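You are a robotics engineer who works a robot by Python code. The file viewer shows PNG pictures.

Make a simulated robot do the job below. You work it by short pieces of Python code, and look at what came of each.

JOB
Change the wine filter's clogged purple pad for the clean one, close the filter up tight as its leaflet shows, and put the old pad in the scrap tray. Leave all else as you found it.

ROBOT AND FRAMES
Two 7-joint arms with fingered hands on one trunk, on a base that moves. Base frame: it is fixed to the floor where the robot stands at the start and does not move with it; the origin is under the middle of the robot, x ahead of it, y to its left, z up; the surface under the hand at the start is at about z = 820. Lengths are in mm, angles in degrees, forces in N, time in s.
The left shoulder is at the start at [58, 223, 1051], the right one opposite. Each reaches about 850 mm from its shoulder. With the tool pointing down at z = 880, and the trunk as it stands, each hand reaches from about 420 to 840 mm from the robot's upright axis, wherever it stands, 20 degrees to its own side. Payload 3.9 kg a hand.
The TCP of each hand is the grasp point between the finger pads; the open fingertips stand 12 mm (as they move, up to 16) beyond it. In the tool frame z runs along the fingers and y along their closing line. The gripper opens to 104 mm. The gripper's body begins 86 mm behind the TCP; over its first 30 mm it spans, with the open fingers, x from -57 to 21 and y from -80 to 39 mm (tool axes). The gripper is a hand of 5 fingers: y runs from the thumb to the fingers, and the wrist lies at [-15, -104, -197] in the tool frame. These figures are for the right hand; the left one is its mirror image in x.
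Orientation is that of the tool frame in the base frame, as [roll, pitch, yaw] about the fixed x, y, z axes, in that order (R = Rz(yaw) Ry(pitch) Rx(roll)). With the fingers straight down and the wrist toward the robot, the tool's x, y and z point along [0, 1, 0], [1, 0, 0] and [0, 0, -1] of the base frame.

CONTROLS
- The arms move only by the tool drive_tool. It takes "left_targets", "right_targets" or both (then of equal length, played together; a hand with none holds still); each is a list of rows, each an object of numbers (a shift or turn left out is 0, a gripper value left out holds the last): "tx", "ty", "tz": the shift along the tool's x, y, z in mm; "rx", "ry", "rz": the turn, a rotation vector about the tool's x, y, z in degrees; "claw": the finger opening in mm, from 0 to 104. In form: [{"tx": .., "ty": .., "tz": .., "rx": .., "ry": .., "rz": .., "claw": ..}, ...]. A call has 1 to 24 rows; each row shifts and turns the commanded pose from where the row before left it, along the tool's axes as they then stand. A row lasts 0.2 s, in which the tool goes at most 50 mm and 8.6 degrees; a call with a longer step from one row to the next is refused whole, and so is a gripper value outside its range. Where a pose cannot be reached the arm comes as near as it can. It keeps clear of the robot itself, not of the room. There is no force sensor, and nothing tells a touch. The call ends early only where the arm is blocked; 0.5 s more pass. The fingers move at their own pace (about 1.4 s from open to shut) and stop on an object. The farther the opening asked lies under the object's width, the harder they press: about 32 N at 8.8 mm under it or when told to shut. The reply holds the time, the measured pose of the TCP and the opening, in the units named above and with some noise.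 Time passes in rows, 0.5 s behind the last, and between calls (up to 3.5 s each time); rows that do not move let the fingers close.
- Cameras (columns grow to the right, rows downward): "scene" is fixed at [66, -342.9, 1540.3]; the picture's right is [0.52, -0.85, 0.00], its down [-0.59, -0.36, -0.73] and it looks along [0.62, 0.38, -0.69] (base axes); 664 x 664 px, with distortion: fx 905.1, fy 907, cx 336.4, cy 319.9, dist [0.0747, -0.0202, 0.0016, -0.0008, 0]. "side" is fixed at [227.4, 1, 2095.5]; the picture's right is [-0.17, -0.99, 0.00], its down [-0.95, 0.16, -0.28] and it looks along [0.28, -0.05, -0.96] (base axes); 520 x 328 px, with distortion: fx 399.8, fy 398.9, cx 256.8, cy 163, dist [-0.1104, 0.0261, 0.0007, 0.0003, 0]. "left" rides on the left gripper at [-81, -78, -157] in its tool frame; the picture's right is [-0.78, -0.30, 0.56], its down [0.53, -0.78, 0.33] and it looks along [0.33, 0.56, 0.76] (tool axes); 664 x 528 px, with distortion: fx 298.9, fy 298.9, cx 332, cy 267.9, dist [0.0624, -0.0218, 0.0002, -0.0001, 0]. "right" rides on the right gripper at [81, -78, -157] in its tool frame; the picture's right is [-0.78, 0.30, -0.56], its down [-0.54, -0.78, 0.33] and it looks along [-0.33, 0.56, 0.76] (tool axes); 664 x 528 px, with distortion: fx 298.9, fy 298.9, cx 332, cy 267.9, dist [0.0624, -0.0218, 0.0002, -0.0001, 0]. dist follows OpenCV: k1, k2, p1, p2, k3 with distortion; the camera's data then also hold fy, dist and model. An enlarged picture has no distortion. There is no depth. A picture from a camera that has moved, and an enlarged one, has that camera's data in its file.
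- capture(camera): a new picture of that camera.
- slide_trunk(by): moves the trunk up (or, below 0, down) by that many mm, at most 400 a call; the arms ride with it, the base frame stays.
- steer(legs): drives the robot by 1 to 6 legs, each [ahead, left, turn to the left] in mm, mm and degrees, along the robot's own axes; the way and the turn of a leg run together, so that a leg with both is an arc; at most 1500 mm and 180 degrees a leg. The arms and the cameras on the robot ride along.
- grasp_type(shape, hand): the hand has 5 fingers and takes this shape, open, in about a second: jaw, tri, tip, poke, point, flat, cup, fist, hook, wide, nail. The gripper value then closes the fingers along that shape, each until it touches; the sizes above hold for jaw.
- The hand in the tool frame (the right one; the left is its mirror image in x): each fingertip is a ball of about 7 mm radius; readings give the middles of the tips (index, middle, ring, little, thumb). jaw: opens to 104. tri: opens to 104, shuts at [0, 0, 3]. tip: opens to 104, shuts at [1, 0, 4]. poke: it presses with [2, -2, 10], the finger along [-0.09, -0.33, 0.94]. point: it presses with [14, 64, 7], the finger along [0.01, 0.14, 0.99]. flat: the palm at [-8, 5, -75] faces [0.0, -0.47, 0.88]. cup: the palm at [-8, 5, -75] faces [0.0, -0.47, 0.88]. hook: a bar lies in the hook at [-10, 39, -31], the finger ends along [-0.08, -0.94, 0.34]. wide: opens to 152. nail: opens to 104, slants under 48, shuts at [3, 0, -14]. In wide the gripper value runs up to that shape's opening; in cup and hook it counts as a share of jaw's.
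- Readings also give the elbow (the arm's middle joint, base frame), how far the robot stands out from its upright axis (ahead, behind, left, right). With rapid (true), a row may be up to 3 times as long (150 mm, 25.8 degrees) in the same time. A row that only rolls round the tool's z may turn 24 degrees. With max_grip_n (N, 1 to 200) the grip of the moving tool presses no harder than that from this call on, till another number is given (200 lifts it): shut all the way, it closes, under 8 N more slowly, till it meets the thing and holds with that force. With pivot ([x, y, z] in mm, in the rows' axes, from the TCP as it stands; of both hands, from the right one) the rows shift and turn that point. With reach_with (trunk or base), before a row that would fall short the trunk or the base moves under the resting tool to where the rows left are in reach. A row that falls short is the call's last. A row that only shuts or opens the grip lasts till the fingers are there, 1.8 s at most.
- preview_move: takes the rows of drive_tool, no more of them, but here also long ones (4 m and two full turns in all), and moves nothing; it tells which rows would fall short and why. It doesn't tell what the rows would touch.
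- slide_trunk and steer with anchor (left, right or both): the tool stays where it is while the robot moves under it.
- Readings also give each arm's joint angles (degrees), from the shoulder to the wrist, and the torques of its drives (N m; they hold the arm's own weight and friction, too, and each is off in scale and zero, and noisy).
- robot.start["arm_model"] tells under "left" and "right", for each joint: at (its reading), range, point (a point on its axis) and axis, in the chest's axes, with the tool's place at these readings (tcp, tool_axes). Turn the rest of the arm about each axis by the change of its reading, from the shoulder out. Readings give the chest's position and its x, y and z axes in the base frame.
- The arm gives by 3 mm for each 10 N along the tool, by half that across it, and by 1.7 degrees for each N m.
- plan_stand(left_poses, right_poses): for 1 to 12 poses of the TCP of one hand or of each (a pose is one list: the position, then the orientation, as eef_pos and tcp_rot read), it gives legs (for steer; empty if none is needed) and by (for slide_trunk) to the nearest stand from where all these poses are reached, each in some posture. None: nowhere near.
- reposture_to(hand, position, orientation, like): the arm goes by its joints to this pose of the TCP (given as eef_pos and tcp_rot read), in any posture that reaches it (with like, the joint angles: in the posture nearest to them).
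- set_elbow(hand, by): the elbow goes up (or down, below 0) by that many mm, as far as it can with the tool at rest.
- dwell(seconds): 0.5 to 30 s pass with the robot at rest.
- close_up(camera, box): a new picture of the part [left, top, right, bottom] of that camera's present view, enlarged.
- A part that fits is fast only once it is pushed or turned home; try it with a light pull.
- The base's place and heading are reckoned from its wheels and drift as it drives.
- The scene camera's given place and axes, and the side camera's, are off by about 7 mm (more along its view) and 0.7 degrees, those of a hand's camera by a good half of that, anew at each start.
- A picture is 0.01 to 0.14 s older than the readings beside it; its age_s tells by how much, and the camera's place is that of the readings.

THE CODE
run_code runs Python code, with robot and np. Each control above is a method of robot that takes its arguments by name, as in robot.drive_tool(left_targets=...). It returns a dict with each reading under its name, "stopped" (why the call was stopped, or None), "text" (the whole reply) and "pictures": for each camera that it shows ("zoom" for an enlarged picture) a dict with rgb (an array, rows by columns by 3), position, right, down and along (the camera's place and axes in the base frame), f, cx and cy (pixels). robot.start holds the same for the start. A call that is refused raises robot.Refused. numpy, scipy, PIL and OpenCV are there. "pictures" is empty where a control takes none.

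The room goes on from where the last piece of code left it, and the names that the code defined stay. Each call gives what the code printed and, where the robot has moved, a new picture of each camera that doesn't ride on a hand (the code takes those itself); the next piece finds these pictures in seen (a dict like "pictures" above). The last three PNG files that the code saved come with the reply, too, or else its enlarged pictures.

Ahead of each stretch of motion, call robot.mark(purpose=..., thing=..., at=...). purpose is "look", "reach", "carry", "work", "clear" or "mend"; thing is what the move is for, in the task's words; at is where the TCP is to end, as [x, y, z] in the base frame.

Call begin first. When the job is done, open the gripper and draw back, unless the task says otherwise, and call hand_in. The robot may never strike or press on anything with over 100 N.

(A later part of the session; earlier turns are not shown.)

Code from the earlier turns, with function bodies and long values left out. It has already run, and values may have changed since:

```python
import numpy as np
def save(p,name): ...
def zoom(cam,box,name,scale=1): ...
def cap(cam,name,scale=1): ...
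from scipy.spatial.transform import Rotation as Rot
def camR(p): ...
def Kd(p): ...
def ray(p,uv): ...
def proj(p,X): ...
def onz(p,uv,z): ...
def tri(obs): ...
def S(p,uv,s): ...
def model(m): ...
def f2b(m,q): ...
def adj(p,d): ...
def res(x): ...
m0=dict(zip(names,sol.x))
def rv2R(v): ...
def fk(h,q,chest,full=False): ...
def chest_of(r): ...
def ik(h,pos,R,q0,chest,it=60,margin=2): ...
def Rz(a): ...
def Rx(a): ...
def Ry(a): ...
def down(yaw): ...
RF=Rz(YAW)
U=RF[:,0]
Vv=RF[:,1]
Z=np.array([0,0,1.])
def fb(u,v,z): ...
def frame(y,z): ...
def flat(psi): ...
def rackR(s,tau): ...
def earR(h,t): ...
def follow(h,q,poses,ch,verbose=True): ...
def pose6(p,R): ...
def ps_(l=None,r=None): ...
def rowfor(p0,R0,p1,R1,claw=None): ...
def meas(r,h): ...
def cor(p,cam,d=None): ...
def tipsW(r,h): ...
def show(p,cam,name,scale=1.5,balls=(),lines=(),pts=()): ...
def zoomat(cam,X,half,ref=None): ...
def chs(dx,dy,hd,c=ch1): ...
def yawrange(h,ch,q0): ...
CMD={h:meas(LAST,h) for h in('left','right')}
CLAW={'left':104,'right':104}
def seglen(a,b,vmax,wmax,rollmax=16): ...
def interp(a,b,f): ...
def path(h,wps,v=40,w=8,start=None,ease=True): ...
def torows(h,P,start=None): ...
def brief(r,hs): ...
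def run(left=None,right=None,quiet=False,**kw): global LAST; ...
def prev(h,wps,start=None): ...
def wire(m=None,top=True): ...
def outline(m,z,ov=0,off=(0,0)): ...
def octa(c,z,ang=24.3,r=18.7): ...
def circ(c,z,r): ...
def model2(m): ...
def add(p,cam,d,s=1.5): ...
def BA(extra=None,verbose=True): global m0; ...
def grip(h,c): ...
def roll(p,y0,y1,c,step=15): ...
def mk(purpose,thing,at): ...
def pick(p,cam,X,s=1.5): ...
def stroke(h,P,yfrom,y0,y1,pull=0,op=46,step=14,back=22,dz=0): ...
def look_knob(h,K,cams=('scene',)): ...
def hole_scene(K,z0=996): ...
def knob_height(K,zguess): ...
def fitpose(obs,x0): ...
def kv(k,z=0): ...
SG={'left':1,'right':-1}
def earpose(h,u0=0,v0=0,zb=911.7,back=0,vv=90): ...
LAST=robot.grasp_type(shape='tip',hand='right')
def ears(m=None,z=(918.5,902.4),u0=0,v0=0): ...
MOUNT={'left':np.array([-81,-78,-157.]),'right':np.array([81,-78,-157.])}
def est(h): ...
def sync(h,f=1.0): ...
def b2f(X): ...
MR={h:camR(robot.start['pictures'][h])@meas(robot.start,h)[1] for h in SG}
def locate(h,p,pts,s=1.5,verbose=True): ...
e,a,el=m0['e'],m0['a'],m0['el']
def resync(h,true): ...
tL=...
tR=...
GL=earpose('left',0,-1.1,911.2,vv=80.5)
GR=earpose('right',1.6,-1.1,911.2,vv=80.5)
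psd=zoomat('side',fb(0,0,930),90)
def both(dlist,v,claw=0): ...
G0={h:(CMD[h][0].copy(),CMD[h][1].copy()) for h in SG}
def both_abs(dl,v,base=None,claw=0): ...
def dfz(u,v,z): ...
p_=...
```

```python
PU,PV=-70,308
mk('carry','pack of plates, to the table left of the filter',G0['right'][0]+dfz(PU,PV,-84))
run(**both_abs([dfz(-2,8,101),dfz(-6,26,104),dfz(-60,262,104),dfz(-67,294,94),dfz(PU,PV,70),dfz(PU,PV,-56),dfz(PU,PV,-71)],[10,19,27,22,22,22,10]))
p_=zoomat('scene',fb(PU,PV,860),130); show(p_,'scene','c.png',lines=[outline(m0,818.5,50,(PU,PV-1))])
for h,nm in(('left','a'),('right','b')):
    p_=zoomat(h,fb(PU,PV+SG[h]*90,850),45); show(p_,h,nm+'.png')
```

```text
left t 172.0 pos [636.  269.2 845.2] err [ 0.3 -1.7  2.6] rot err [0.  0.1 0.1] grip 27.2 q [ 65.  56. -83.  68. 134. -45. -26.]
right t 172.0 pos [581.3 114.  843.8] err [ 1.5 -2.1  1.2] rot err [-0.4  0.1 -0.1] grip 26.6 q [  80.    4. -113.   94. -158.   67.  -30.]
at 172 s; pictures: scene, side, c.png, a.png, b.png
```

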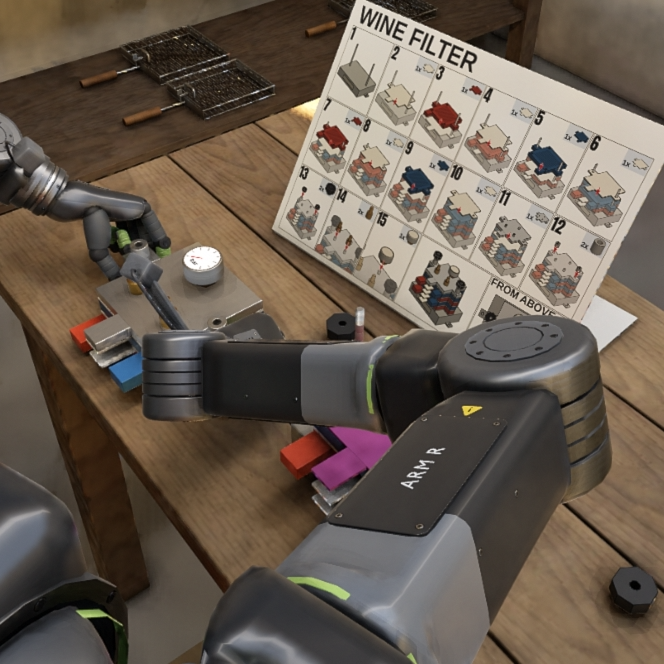

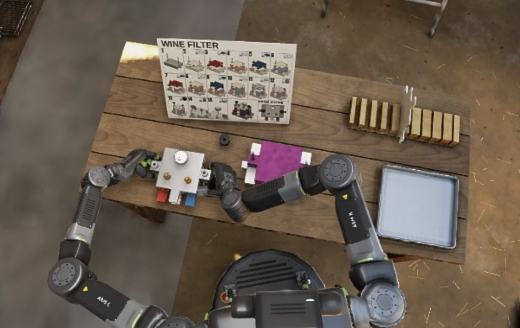

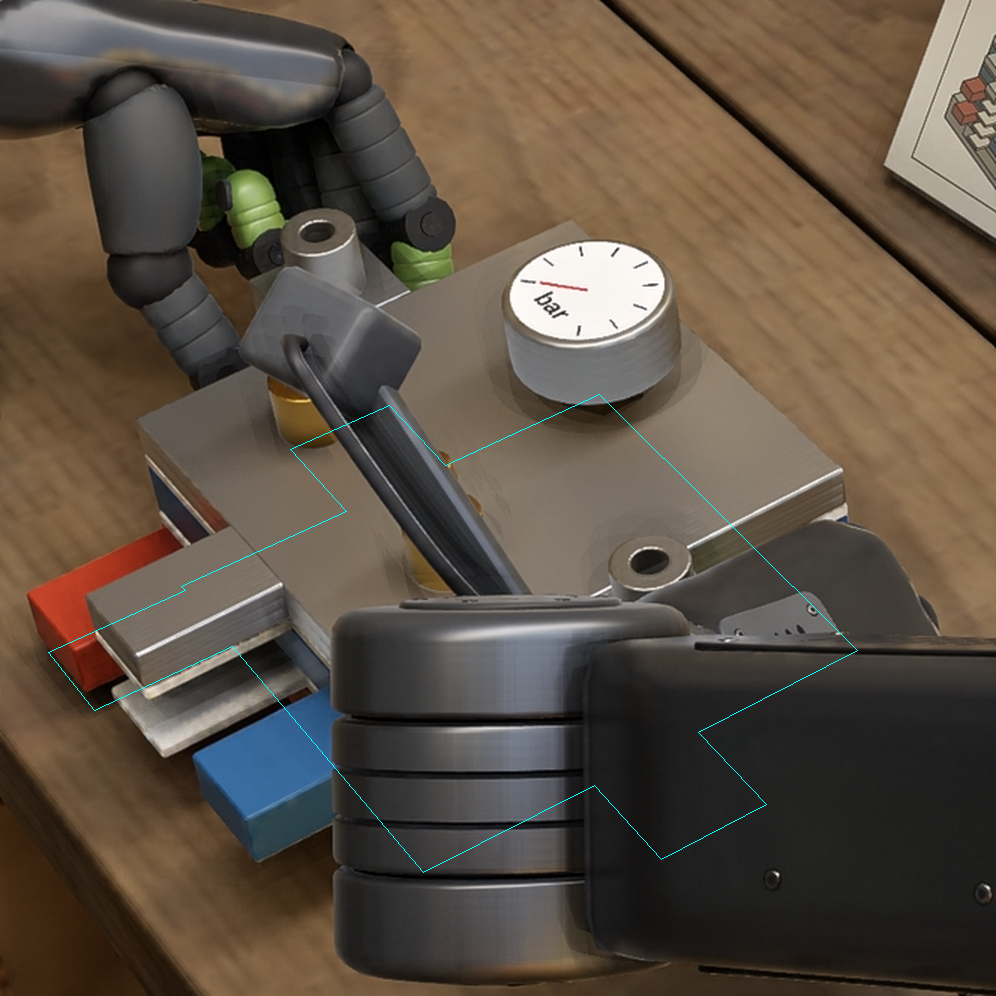

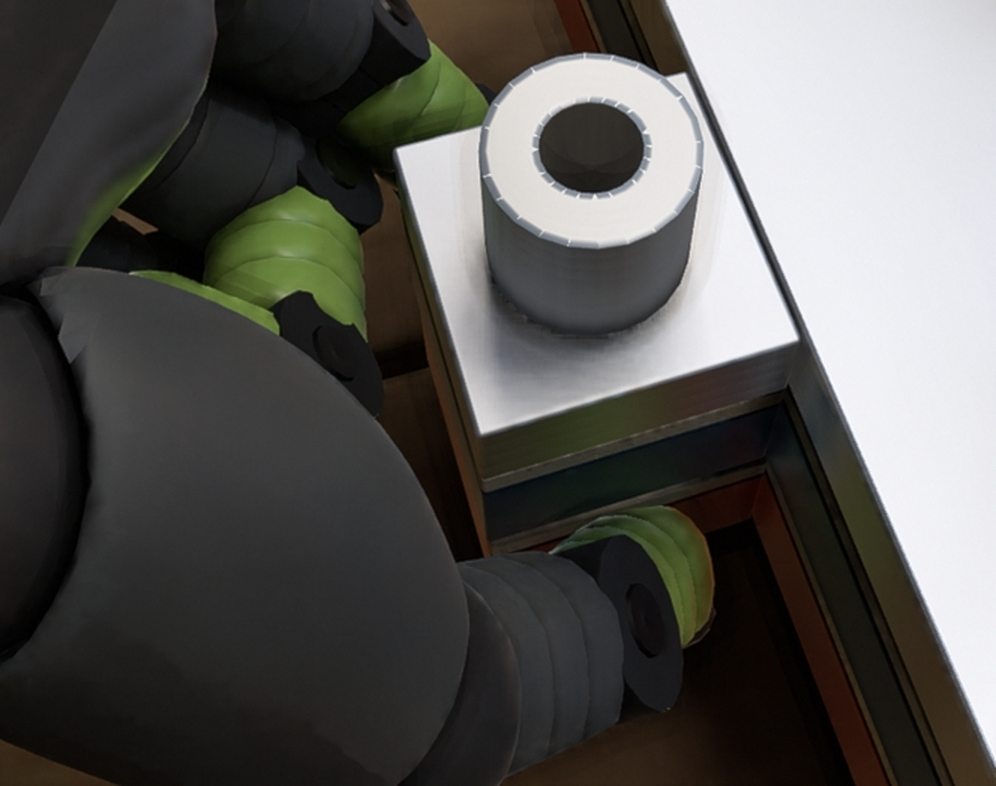

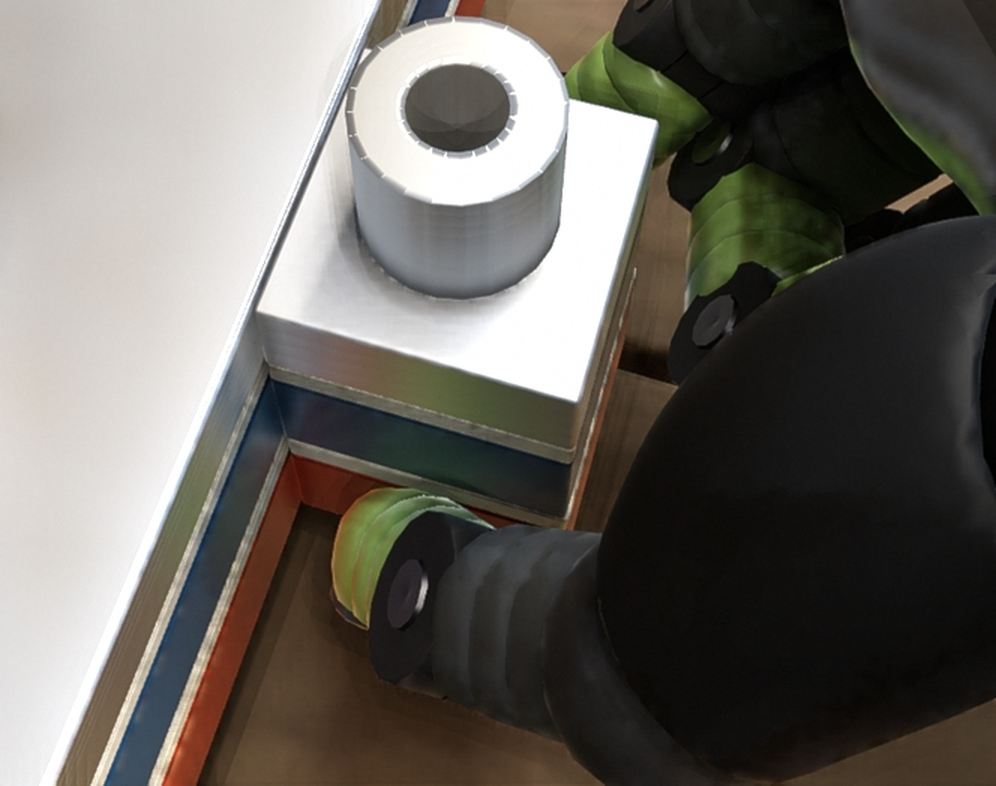

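```python
run(**both_abs([dfz(PU,PV,-80),dfz(PU,PV,-85.5)],[4.5,2]))
print(LAST['left_joint torques'],LAST['right_joint torques'])
G1={h:(CMD[h][0].copy(),CMD[h][1].copy()) for h in SG}
for h,nm in(('left','a'),('right','b')):
    p_=zoomat(h,fb(PU,PV+SG[h]*90,840),45); show(p_,h,nm+'.png'); globals()['pgs_'+h]=p_
```

```text
left t 173.3 pos [636.  270.2 833. ] err [ 0.3 -0.7  4.9] rot err [-0.2  0.1  0.2] grip 27.6 q [ 63.  55. -82.  66. 134. -45. -28.]
right t 173.3 pos [578.6 113.4 831.7] err [-1.2 -2.7  3.6] rot err [-0.3  0.1 -0.1] grip 27.0 q [  79.    3. -114.   92. -160.   66.  -29.]
[14.22, 2.78, 8.21, 2.55, 1.12, -0.09, 0.18] [14.68, -2.63, 6.16, 1.84, -1.17, -0.47, 0.0]
at 173 s; pictures: scene, side, a.png, b.png
```

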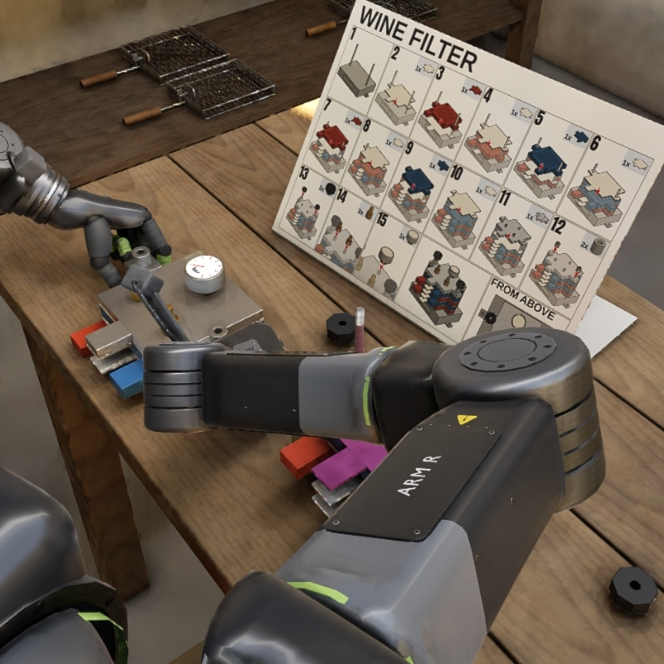

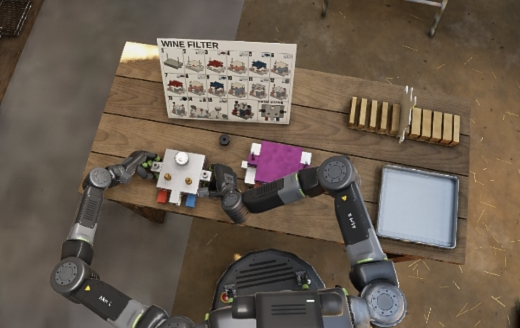

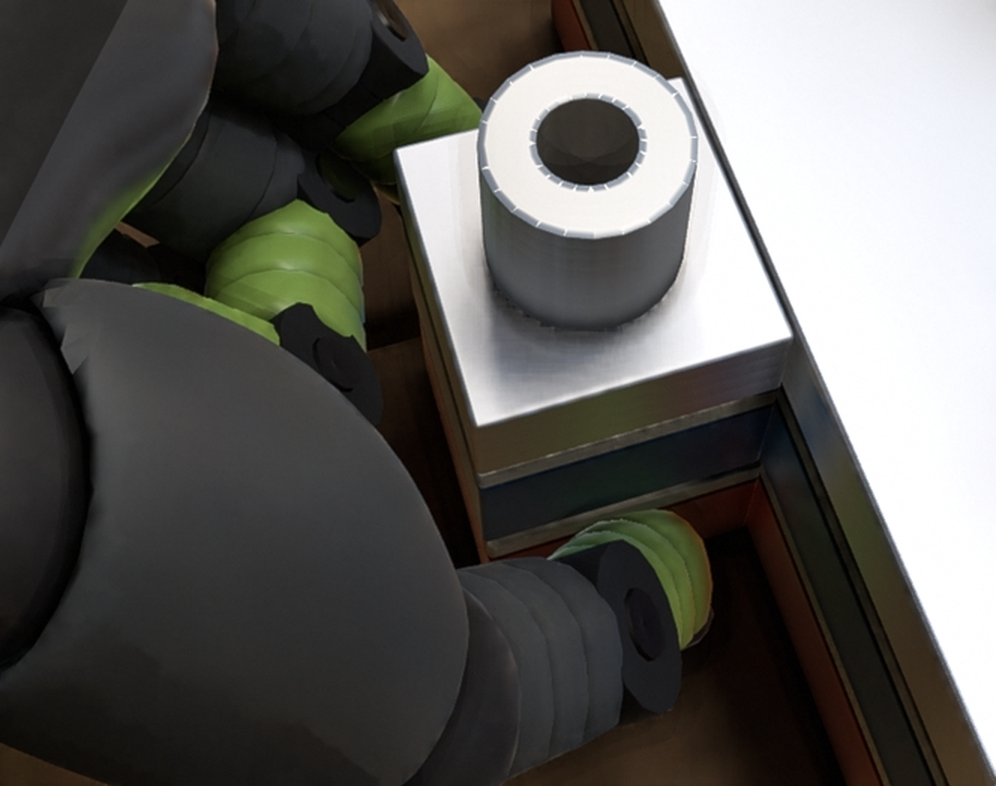

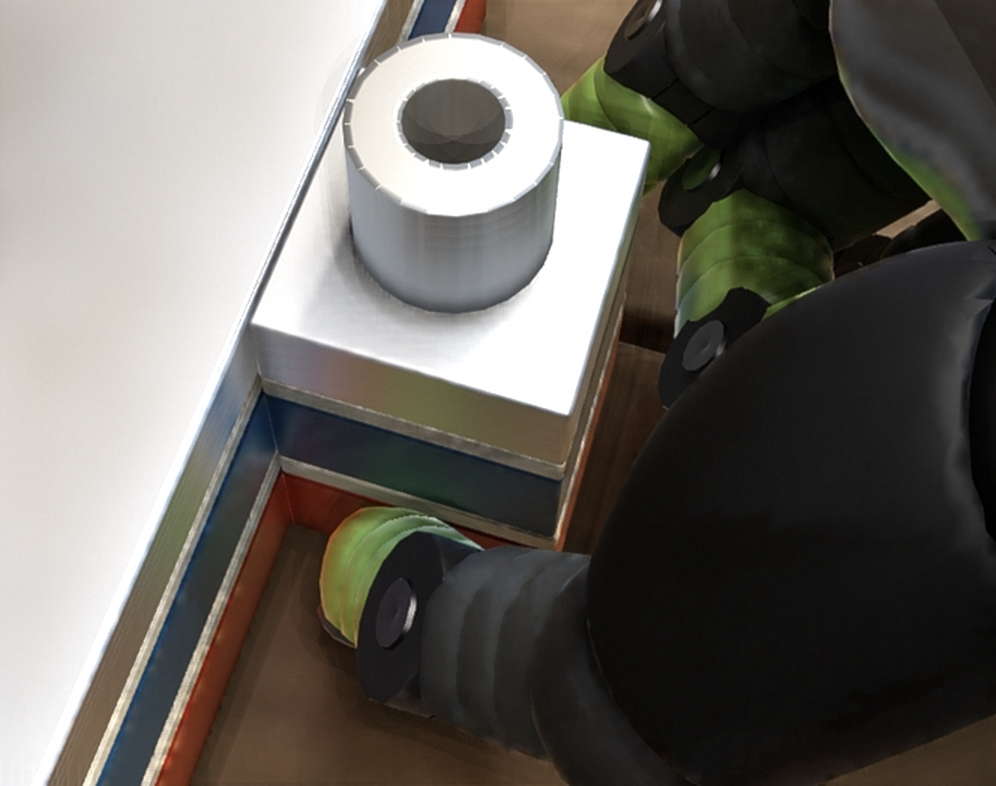

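```python
mk('clear','pack of plates',G1['right'][0]-45*G1['right'][1][:,2])
def backoff(h,d,c,v=15): return path(h,[(CMD[h][0]+[0,0,1.5]-d*CMD[h][1][:,2],CMD[h][1],c,v)])
rows={}
for h,d in(('left',22),('right',45)):
    p,R=CMD[h]; rows[h]=[(p+[0,0,1.5],R,0),(p+[0,0,1.5],R,48)]; CLAW[h]=48; rows[h]+=backoff(h,d,48)
run(**rows)
for h,nm in(('left','a'),('right','b')):
    p_=zoomat(h,fb(PU,PV+SG[h]*80,850),55); show(p_,h,nm+'.png'); globals()['ppk_'+h]=p_
Ra=CMD['right'][1]; Rb=flat(0); print(np.degrees(Rot.from_matrix(Rb@Ra.T).as_rotvec()))
WT=[(fb(-80,175,960),interp((Z,Ra),(Z,Rb),.12)[1]),(fb(-110,110,1010),interp((Z,Ra),(Z,Rb),.4)[1]),(fb(-135,40,990),interp((Z,Ra),(Z,Rb),.75)[1]),(fb(-132,0,925),Rb),(fb(-128,0,903),Rb),(fb(-97,0,901),Rb),(fb(-97,0,1000),Rb)]
prev('right',WT)
ch=chest_of(LAST); q_=follow('right',LAST['right_joint angles'],[(str(i),)+w for i,w in enumerate(WT)],ch)
for w in WT: print('cam',b2f(w[0]+w[1]@MOUNT['right']),'wrist',b2f(w[0]+w[1]@[-15,-104,-197]),'z',(w[1][:,2]@RF).round(2).tolist())
```

```text
left t 177.2 pos [638.7 283.  847.9] err [-1.5 -0.   0.5] rot err [-0.1  0.2  0.1] grip 48.9 q [ 64.  56. -81.  65. 134. -48. -28.]
right t 177.2 pos [569.5  89.4 865.2] err [-1.1 -2.  -0.8] rot err [-0.3  0.   0.1] grip 47.5 q [  83.    8. -112.  101. -158.   69.  -30.]
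[ 112.    -4.7 -106.7]
every row is in reach
right fingertips at the last pose, as now bent (base frame): [[477.0, -88.0, 969.0], [432.0, -62.0, 1004.0], [430.0, -44.0, 1007.0], [428.0, -30.0, 1008.0], [476.0, -87.0, 1032.0]]
   0 [  85.   13. -103.  115. -157.   83.  -16.] err 0.000 worst 0.000 elbow [ 440. -302. 1148.] wrist [ 389.   -9. 1090.]
   1 [  83.   11. -104.  131. -162.  110.   33.] err 0.000 worst 0.000 elbow [ 441. -288. 1139.] wrist [ 300.  -23. 1098.]
   2 [ 101.  -11. -122.  130. -130.  113.  124.] err 0.000 worst 0.000 elbow [ 436. -167. 1234.] wrist [ 247.    2. 1068.]
   3 [  90.   -7. -124.  124. -132.  113.  157.] err 0.000 worst 0.000 elbow [ 443. -188. 1171.] wrist [ 262.   11. 1029.]
   4 [  88.   -8. -127.  121. -134.  111.  158.] err 0.001 worst 0.001 elbow [ 441. -186. 1159.] wrist [ 266.    9. 1007.]
   5 [  90.   -4. -128.  120. -136.  106.  155.] err 0.000 worst 0.000 elbow [ 445. -206. 1171.] wrist [ 295.   -2. 1005.]
   6 [ 102.    0. -115.  128. -125.  110.  149.] err 0.000 worst 0.000 elbow [ 444. -229. 1238.] wrist [ 295.   -2. 1104.]
cam [-153.8  126.3 1131.7] wrist [-203.2   41.1 1089.4] z [0.1, 0.74, -0.66]
cam [-194.2   17.3 1157. ] wrist [-281.4   -2.7 1098.1] z [0.45, 0.85, -0.27]
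cam [-260.8  -66.1 1091. ] wrist [-340.7    1.6 1068. ] z [0.88, 0.46, 0.04]
cam [-289.  -81. 1003.] wrist [-329.   15. 1029.] z [1.0, 0.0, 0.0]
cam [-285.  -81.  981.] wrist [-325.   15. 1007.] z [1.0, 0.0, 0.0]
cam [-254.  -81.  979.] wrist [-294.   15. 1005.] z [1.0, 0.0, 0.0]
cam [-254.  -81. 1078.] wrist [-294.   15. 1104.] z [1.0, 0.0, 0.0]
at 177 s; pictures: scene, side, a.png, b.png
```

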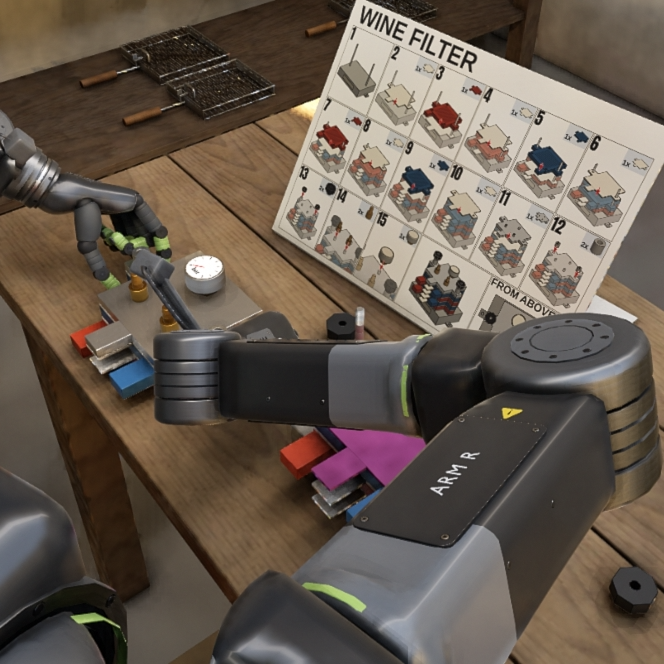

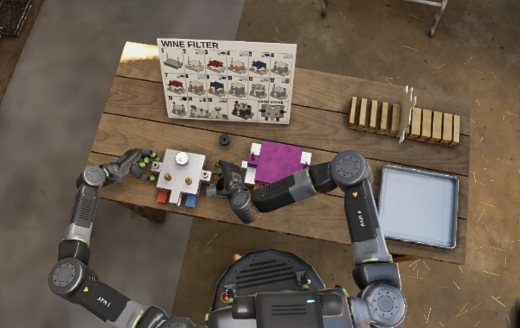

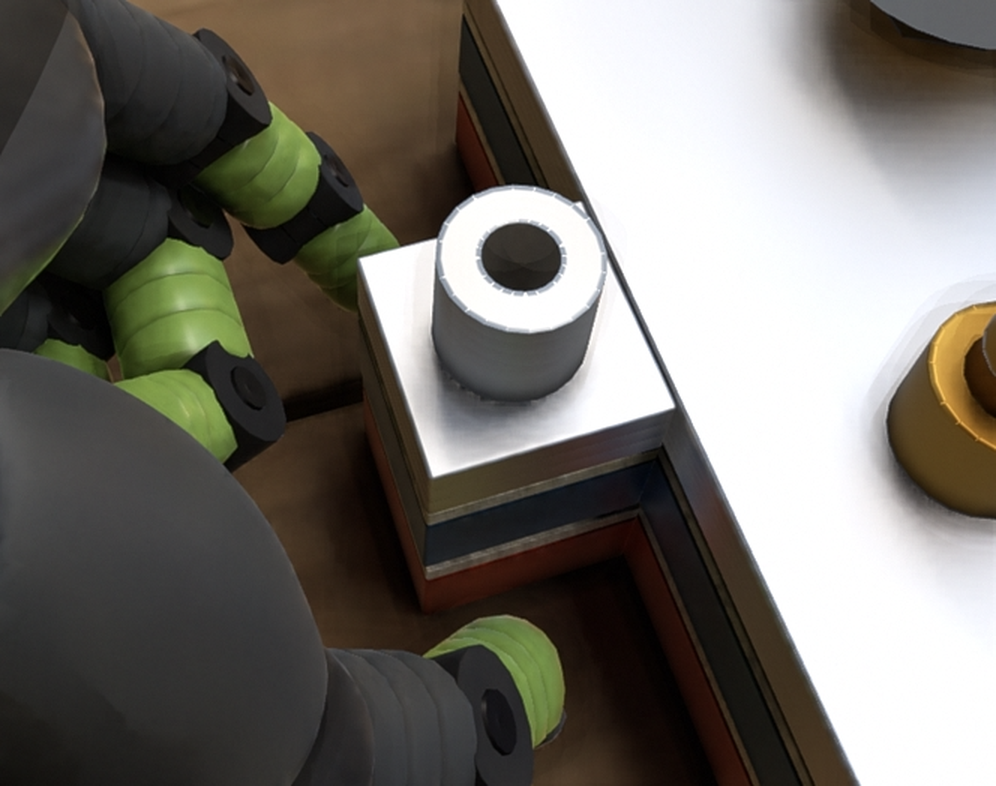

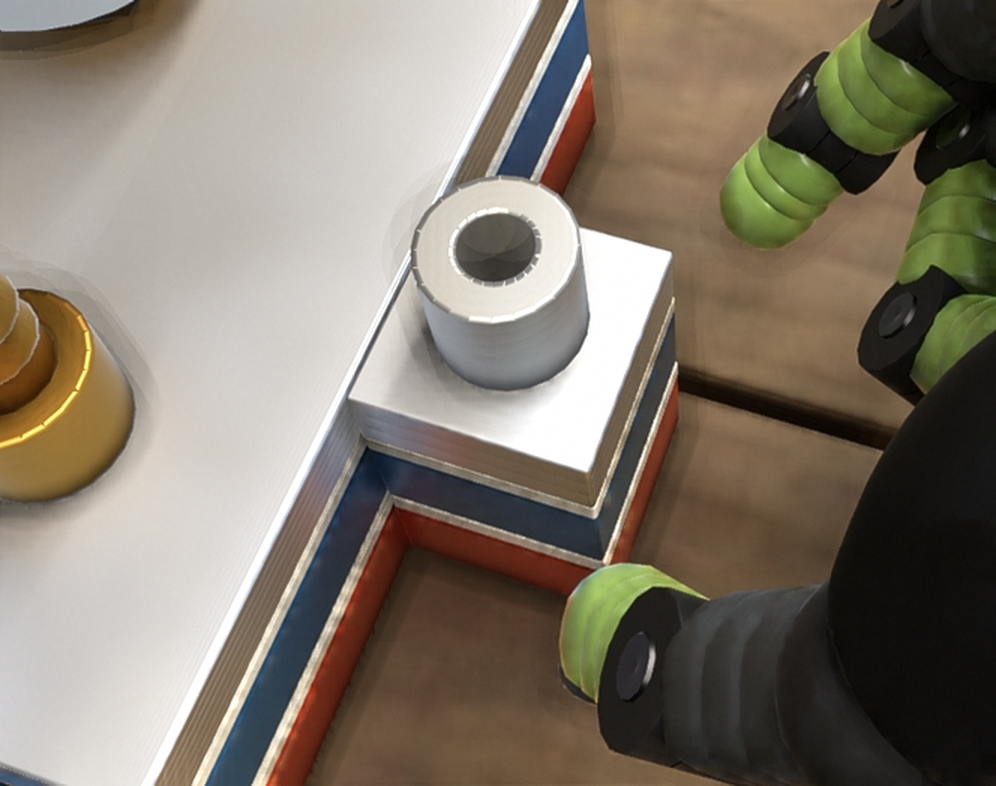

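```python
sync('right',.5)
mk('reach','tab of the purple pad',fb(-97,0,905))
r=run(right=path('right',[WT[0]+(44,),WT[1]+(34,),WT[2]+(24,),(fb(-132,0,930),Rb,16),(fb(-126,0,902),Rb,14,15)]))
print(LAST['right_fingertips'])
T=tipsW(LAST,'right')
def lower_lines(): return [outline(m0,902.4,0),outline(m0,882.7,0)[10:],outline(m0,898.8,-50)[10:]]
pt1=zoomat('right',fb(-105,0,895),60); show(pt1,'right','a.png',balls=T[[0,4]],lines=lower_lines())
pt2=zoomat('scene',fb(-110,0,895),55); show(pt2,'scene','b.png',balls=T[[0,4]],lines=lower_lines())
pt3=robot.capture(camera='left')['pictures']['left']; show(pt3,'left','c.png',balls=T[[0,4]])
```

```text
right t 182.3 pos [447.3 -74.2 904. ] err [-0.2  0.1  2. ] rot err [-0.2 -0.3  0. ] grip 13.9 q [  84.   -4. -124.  121. -139.  115.  153.]
[[0.5, 14.2, 4.5], [-9.8, -3.6, -46.6], [-24.3, -6.9, -55.1], [-36.2, -8.8, -61.8], [-0.7, -15.2, 2.7]]
at 182 s; pictures: scene, side, a.png, b.png, c.png
```

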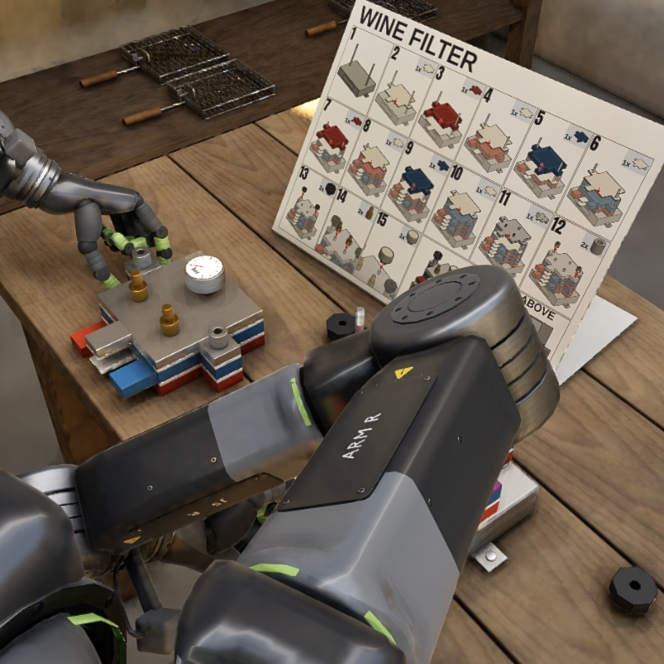

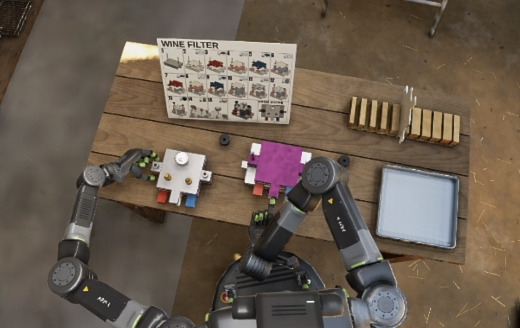

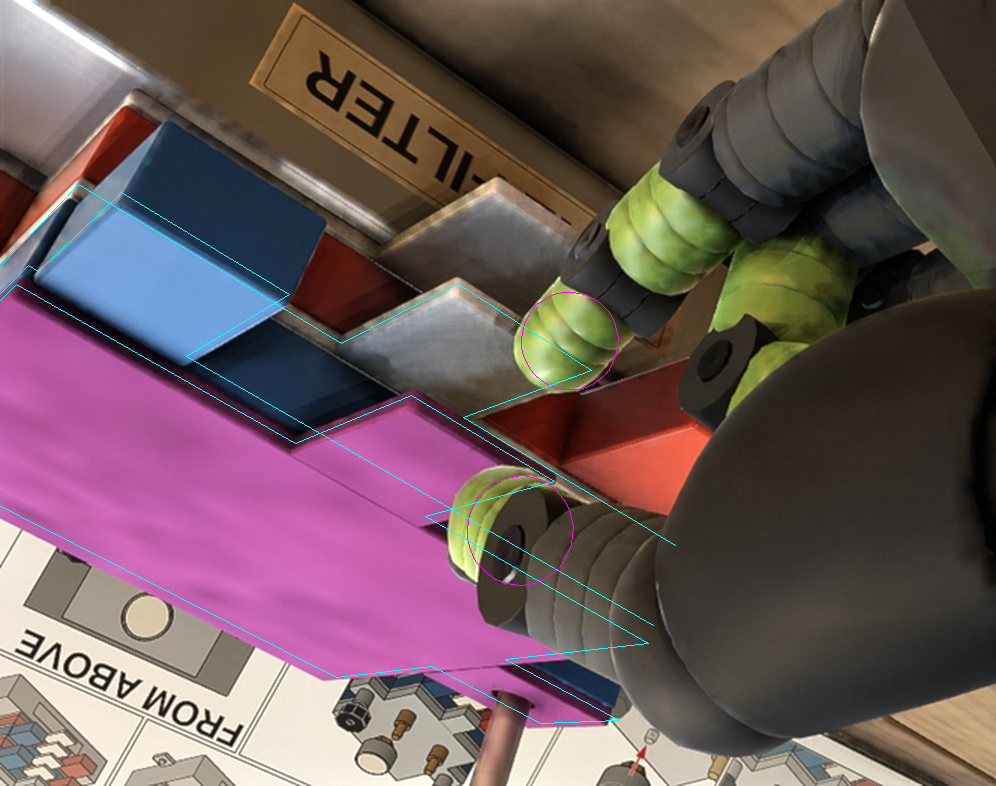

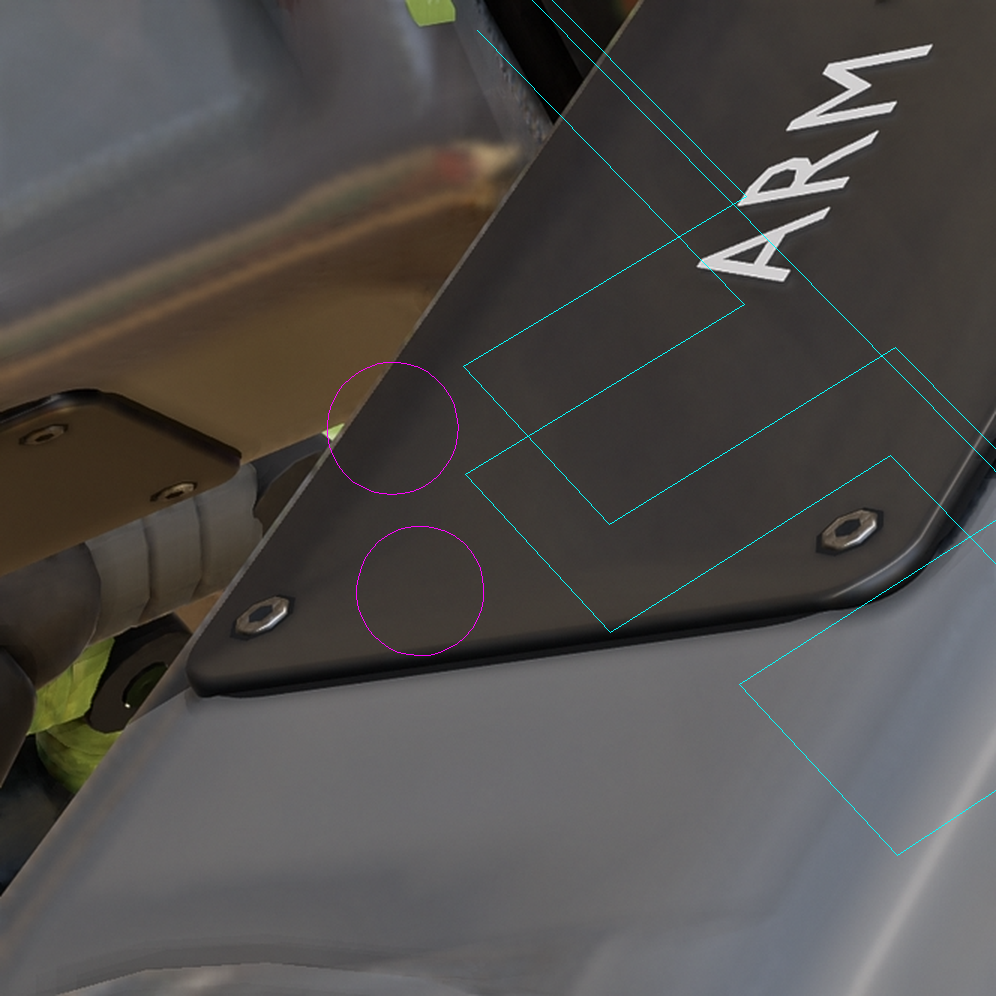

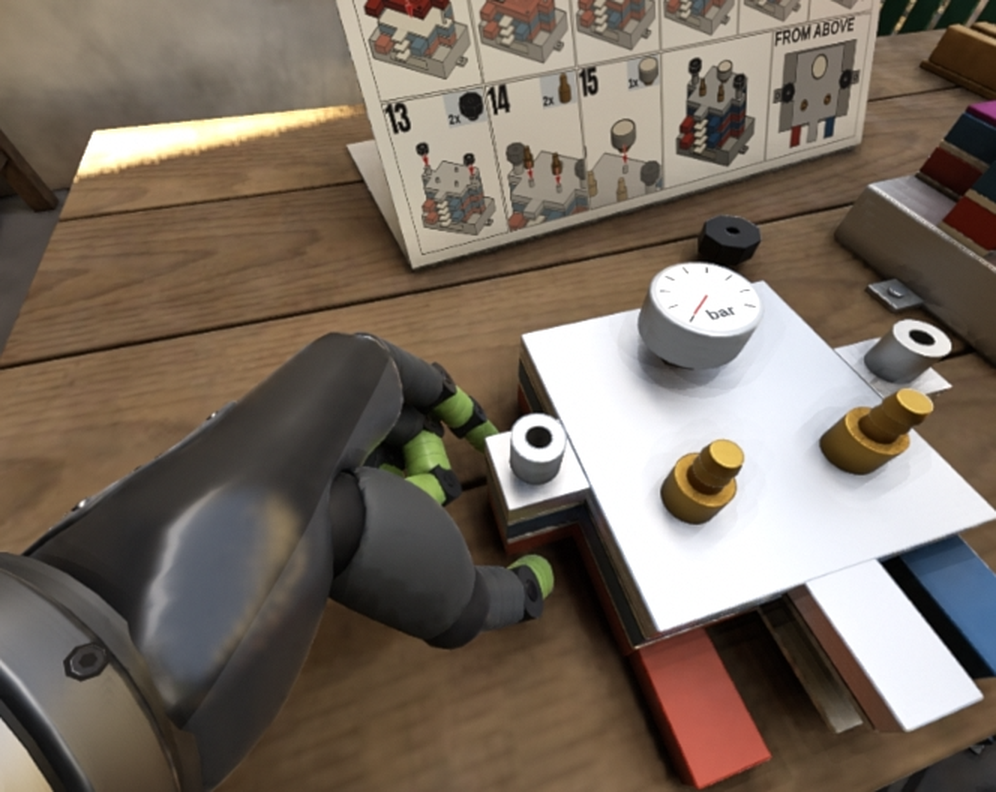

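```python
b_,tl_,tw_=m0['b'],m0['tl'],m0['tw']; uo=-b_-tl_
tR,RR,qR=locate('right',pt1,[((111,194),fb(uo,-63.5,898.8)),((289,299),fb(uo,-36.5,898.8)),((189,364),fb(-b_,-36.5,898.8)),((457,285),fb(uo,-tw_,882.7)),((497,183),fb(uo,-tw_,863)),((411,401),fb(uo,-tw_,902.4)),((293,447),fb(-b_,-tw_,902.4)),((421,526),fb(-b_,tw_,902.4)),((326,680),fb(b_,a,902.4)),((165,121),fb(uo,-63.5,882.7))])
print(b2f(tR))
def intool(q,h,t,R,uv,axis,val,s=1.5):
    o,v=ray(*S(cor(q,h),uv,s)); o=R.T@(o-t); v=R.T@v; return o+v*(val-o[axis])/v[axis]
for n,uv,x in(('DIP',(591,238),8.5),('PIP',(693,124),9.5),('ball',(563,343),0.3),('thumbIP',(509,553),8.5),('thumb ball',(503,525),0),('midDIP',(711,360),-1)): print(n,intool(qR,'right',tR,RR,uv,0,x))
```

```text
right shift [0.66, -1.11, -1.23, 0.11, 0.05, 0.31] rms 0.76 tcp [450.6 -75.5 903.5] reading [447.3, -74.2, 904.0] cmd [447.5 -74.3 902. ]
[-122.7    0.   903.5]
DIP [  8.5  24.1 -10. ]
PIP [  9.5  35.6 -29.1]
ball [ 0.3 15.2  3.2]
thumbIP [  8.5 -24.2 -16.9]
thumb ball [  0.  -13.6   3. ]
midDIP [ -1.    3.7 -32.5]
at 182 s; pictures: none, as the robot has not moved
```

```python
resync('right',(tR+meas(LAST,'right')[0])/2)
P=path('right',[(fb(-109,0,905.7),Rb,14,6),(fb(-97.5,0,914.7),Rb,14,4)])
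run(right=P,max_grip_n=18)
pa=zoomat('right',fb(-90,0,905),60); show(pa,'right','a.png',lines=lower_lines())
```

```text
right t 184.1 pos [471.7 -85.4 912.2] err [-2.5 -1.2 -2.5] rot err [-0.3 -0.2 -0.1] grip 13.3 q [  86.   -0. -123.  121. -140.  112.  149.]
at 184 s; pictures: scene, side, a.png
```

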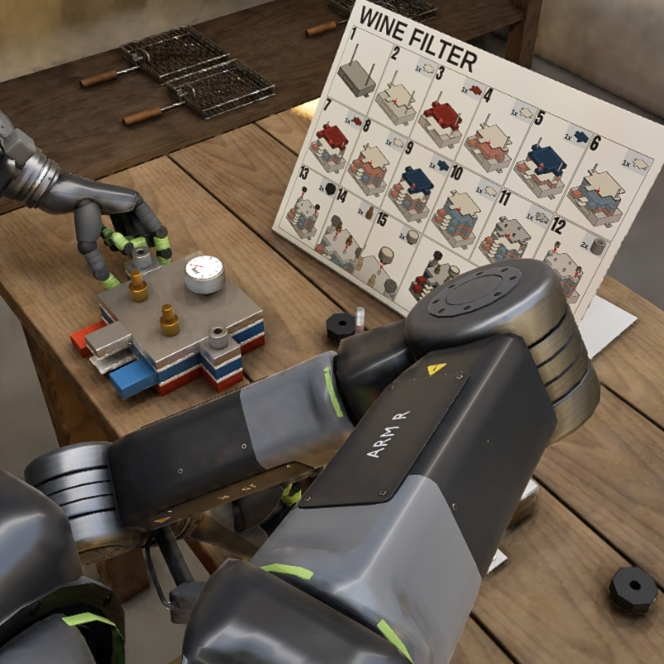

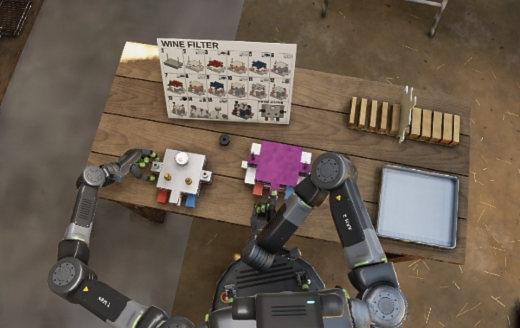

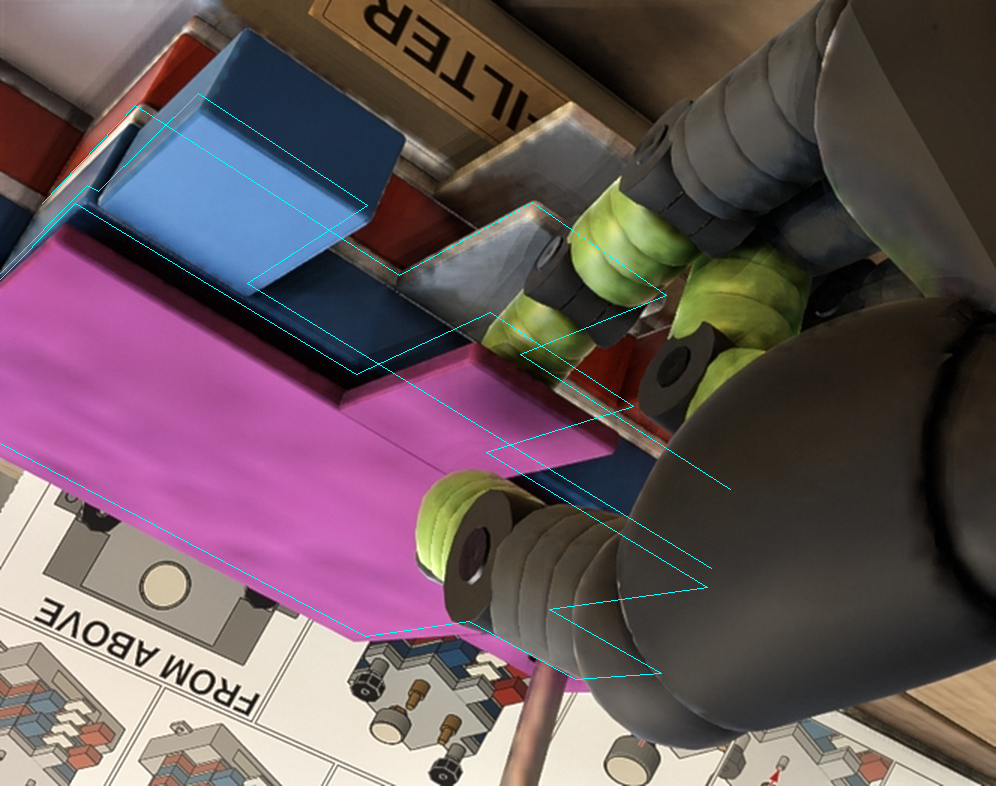

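```python
def camtool(p,h):
    """the picture's camera in the tool frame (true mount)"""
    q=dict(p); q['position']=MOUNT[h].copy(); q['right'],q['down'],q['along']=MR[h]; return cor(q,h)
def padmodel():
    a,b,e,el,tl,tw,rv=[m0[k] for k in('a','b','e','el','tl','tw','rv')]
    return dict(tabOR=(-b-tl,-tw,0),tabOL=(-b-tl,tw,0),tabRR=(-b,-tw,0),tabRL=(-b,tw,0),FR=(-b,-a,0),FL=(-b,a,0),BR=(b,-a,0),BL=(b,a,0),
      earRoot=(-e,-a,0),earOF=(-e,-a-el,0),earOB=(e,-a-el,0),earRB=(e,-a,0),LearRoot=(-e,a,0),LearOF=(-e,a+el,0),LearOB=(e,a+el,0),LearRB=(e,a,0),holeL=(0,rv,0),holeR=(0,-rv,0))
PM=padmodel()
RPT=np.array([[0,0,1],[-1,0,0],[0,-1,0]],float).T   # pad axes (u,v,up) in the tool frame, ideal grip
def padfit(p,d,s=1.5,extra=(),x0=None):
    q=camtool(p,'right'); obs=[S(q,uv,s)+(PM[k],) for k,uv in d.items()]+list(extra)
    P,R,err=fitpose(obs,x0 if x0 is not None else np.r_[0,0,98,Rot.from_matrix(RPT).as_rotvec()])
    print('pad centre in tool',P,'turn from ideal (u,v,up axes)',np.degrees(Rot.from_matrix(RPT.T@R).as_rotvec()).round(2).tolist(),'rms',round(err,2),'tab end',P+R@[-105.2,0,0])
    return P,R
Pp,Rp=padfit(pa,dict(tabOR=(472,360),tabOL=(616,451),tabRR=(341,407),FR=(58,240),BL=(357,641)))
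```

```text
pad centre in tool [ -1.1   8.3 101. ] turn from ideal (u,v,up axes) [-0.16, 1.98, -0.24] rms 0.16 tab end [-1.6  4.7 -4.2]
at 184 s; pictures: none, as the robot has not moved
```

```python
c=CMD['right'][0]+dfz(5,1,3)
run(right=[(c,Rb,12),(c,Rb,12),(c,Rb,0)],max_grip_n=18)
print(LAST['right_fingertips'])
pa=zoomat('right',fb(-60,0,915),100); show(pa,'right','a.png',lines=lower_lines()[:1])
psd=zoomat('side',fb(-20,0,915),100); show(psd,'side','c.png',scale=2.5)
```

```text
right t 185.5 pos [476.7 -86.1 916.5] err [-2.5 -1.1 -1.2] rot err [-0.2 -0.2 -0.1] grip 0.0 q [  87.    0. -122.  121. -140.  112.  148.]
[[3.2, 6.1, 5.4], [-9.3, -3.7, -49.5], [-24.2, -6.5, -57.3], [-36.2, -7.2, -64.4], [1.3, -6.9, 3.7]]
at 185 s; pictures: scene, side, a.png, c.png
```

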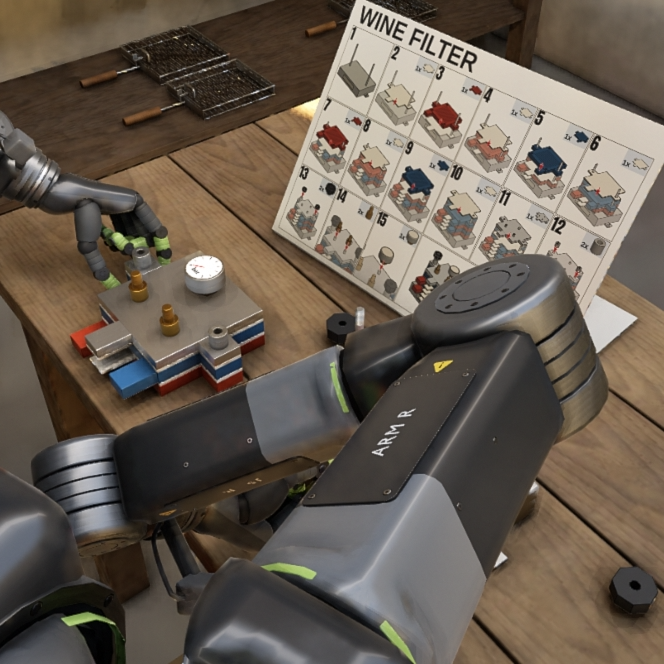

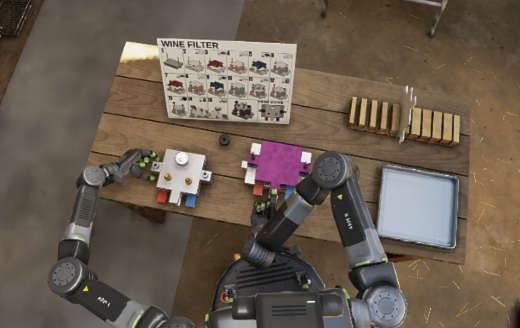

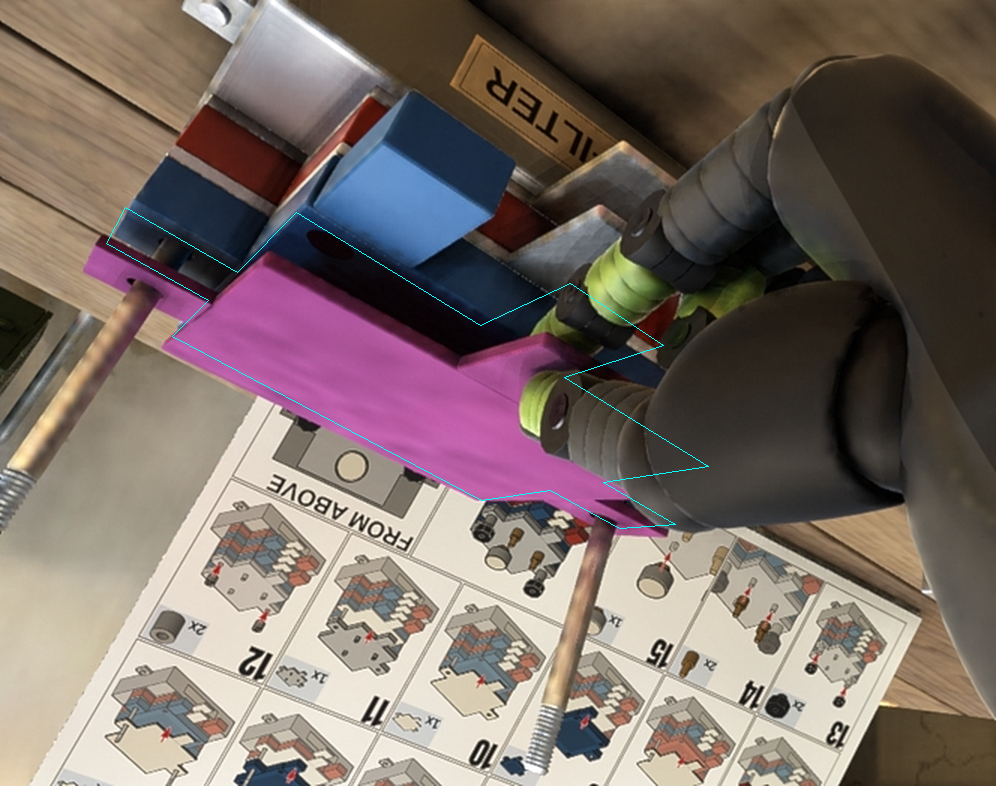

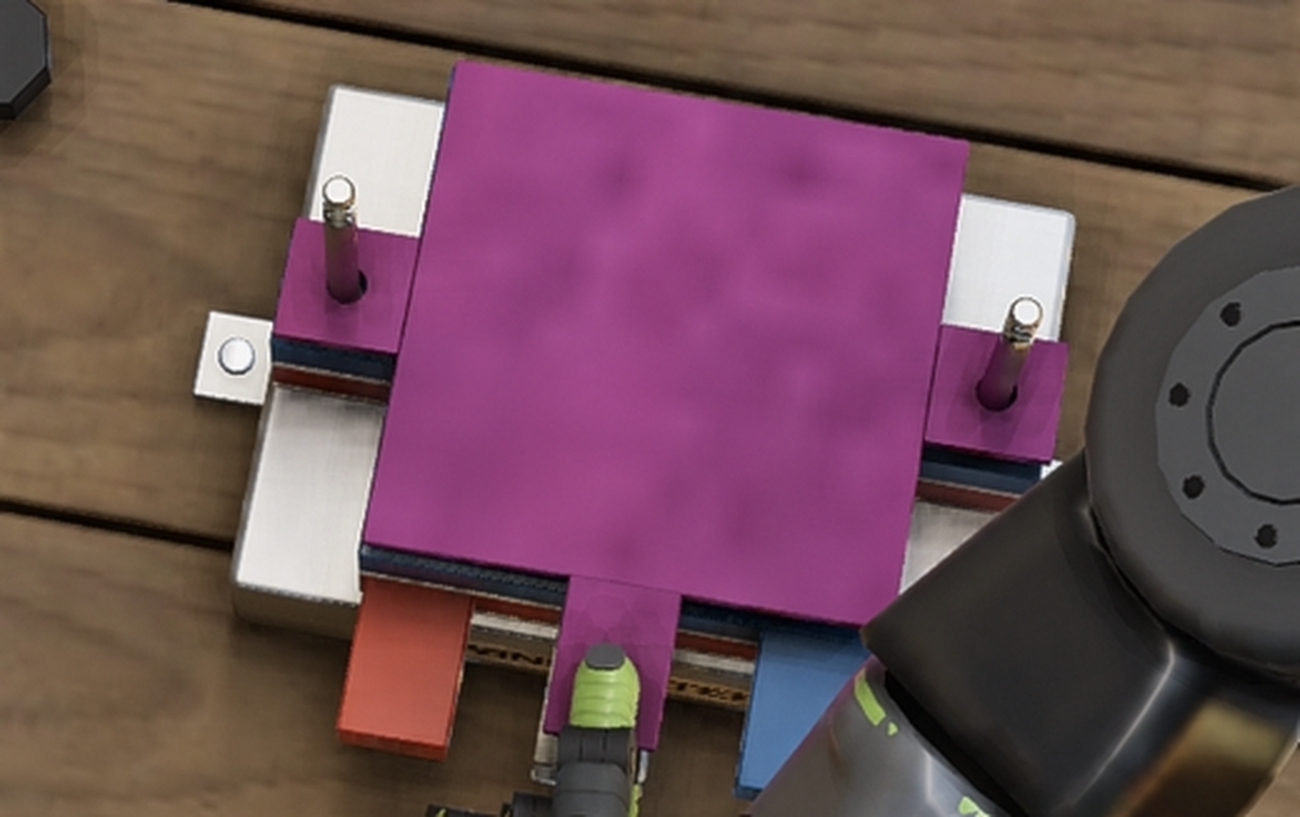

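```python
print(padfit(pa,dict(tabOR=(541,346),tabRR=(459,368),FR=(264,265),earOF=(99,248),earOB=(83,272),BR=(165,348),BL=(477,500))))
mk('carry','purple pad, up off the rods',CMD['right'][0]+[0,0,90])
c=CMD['right'][0]
run(right=path('right',[(c+[0,0,35],Rb,0,7)]))
print(LAST['right_fingertips'])
pa=zoomat('right',fb(-60,0,945),100); show(pa,'right','a.png')
psd=zoomat('side',fb(-20,0,935),100); show(psd,'side','c.png',scale=2.5)
```

```text
pad centre in tool [ 0.5  6.9 96.6] turn from ideal (u,v,up axes) [-2.26, 4.29, -0.15] rms 0.81 tab end [ 0.  -1.  -8.4]
(array([ 0.5,  6.9, 96.6]), array([[ 0. , -1. , -0. ],
       [ 0.1,  0. , -1. ],
       [ 1. ,  0. ,  0.1]]))
right t 187.0 pos [478.7 -86.  950.4] err [-0.5 -1.  -2.3] rot err [-0.1  0.   0. ] grip 0.0 q [  90.    2. -117.  125. -136.  114.  146.]
[[1.8, 4.8, 4.7], [-9.0, -1.8, -59.8], [-24.9, -5.3, -65.7], [-37.8, -5.7, -71.4], [-1.0, -7.7, 2.9]]
at 187 s; pictures: scene, side, a.png, c.png
```

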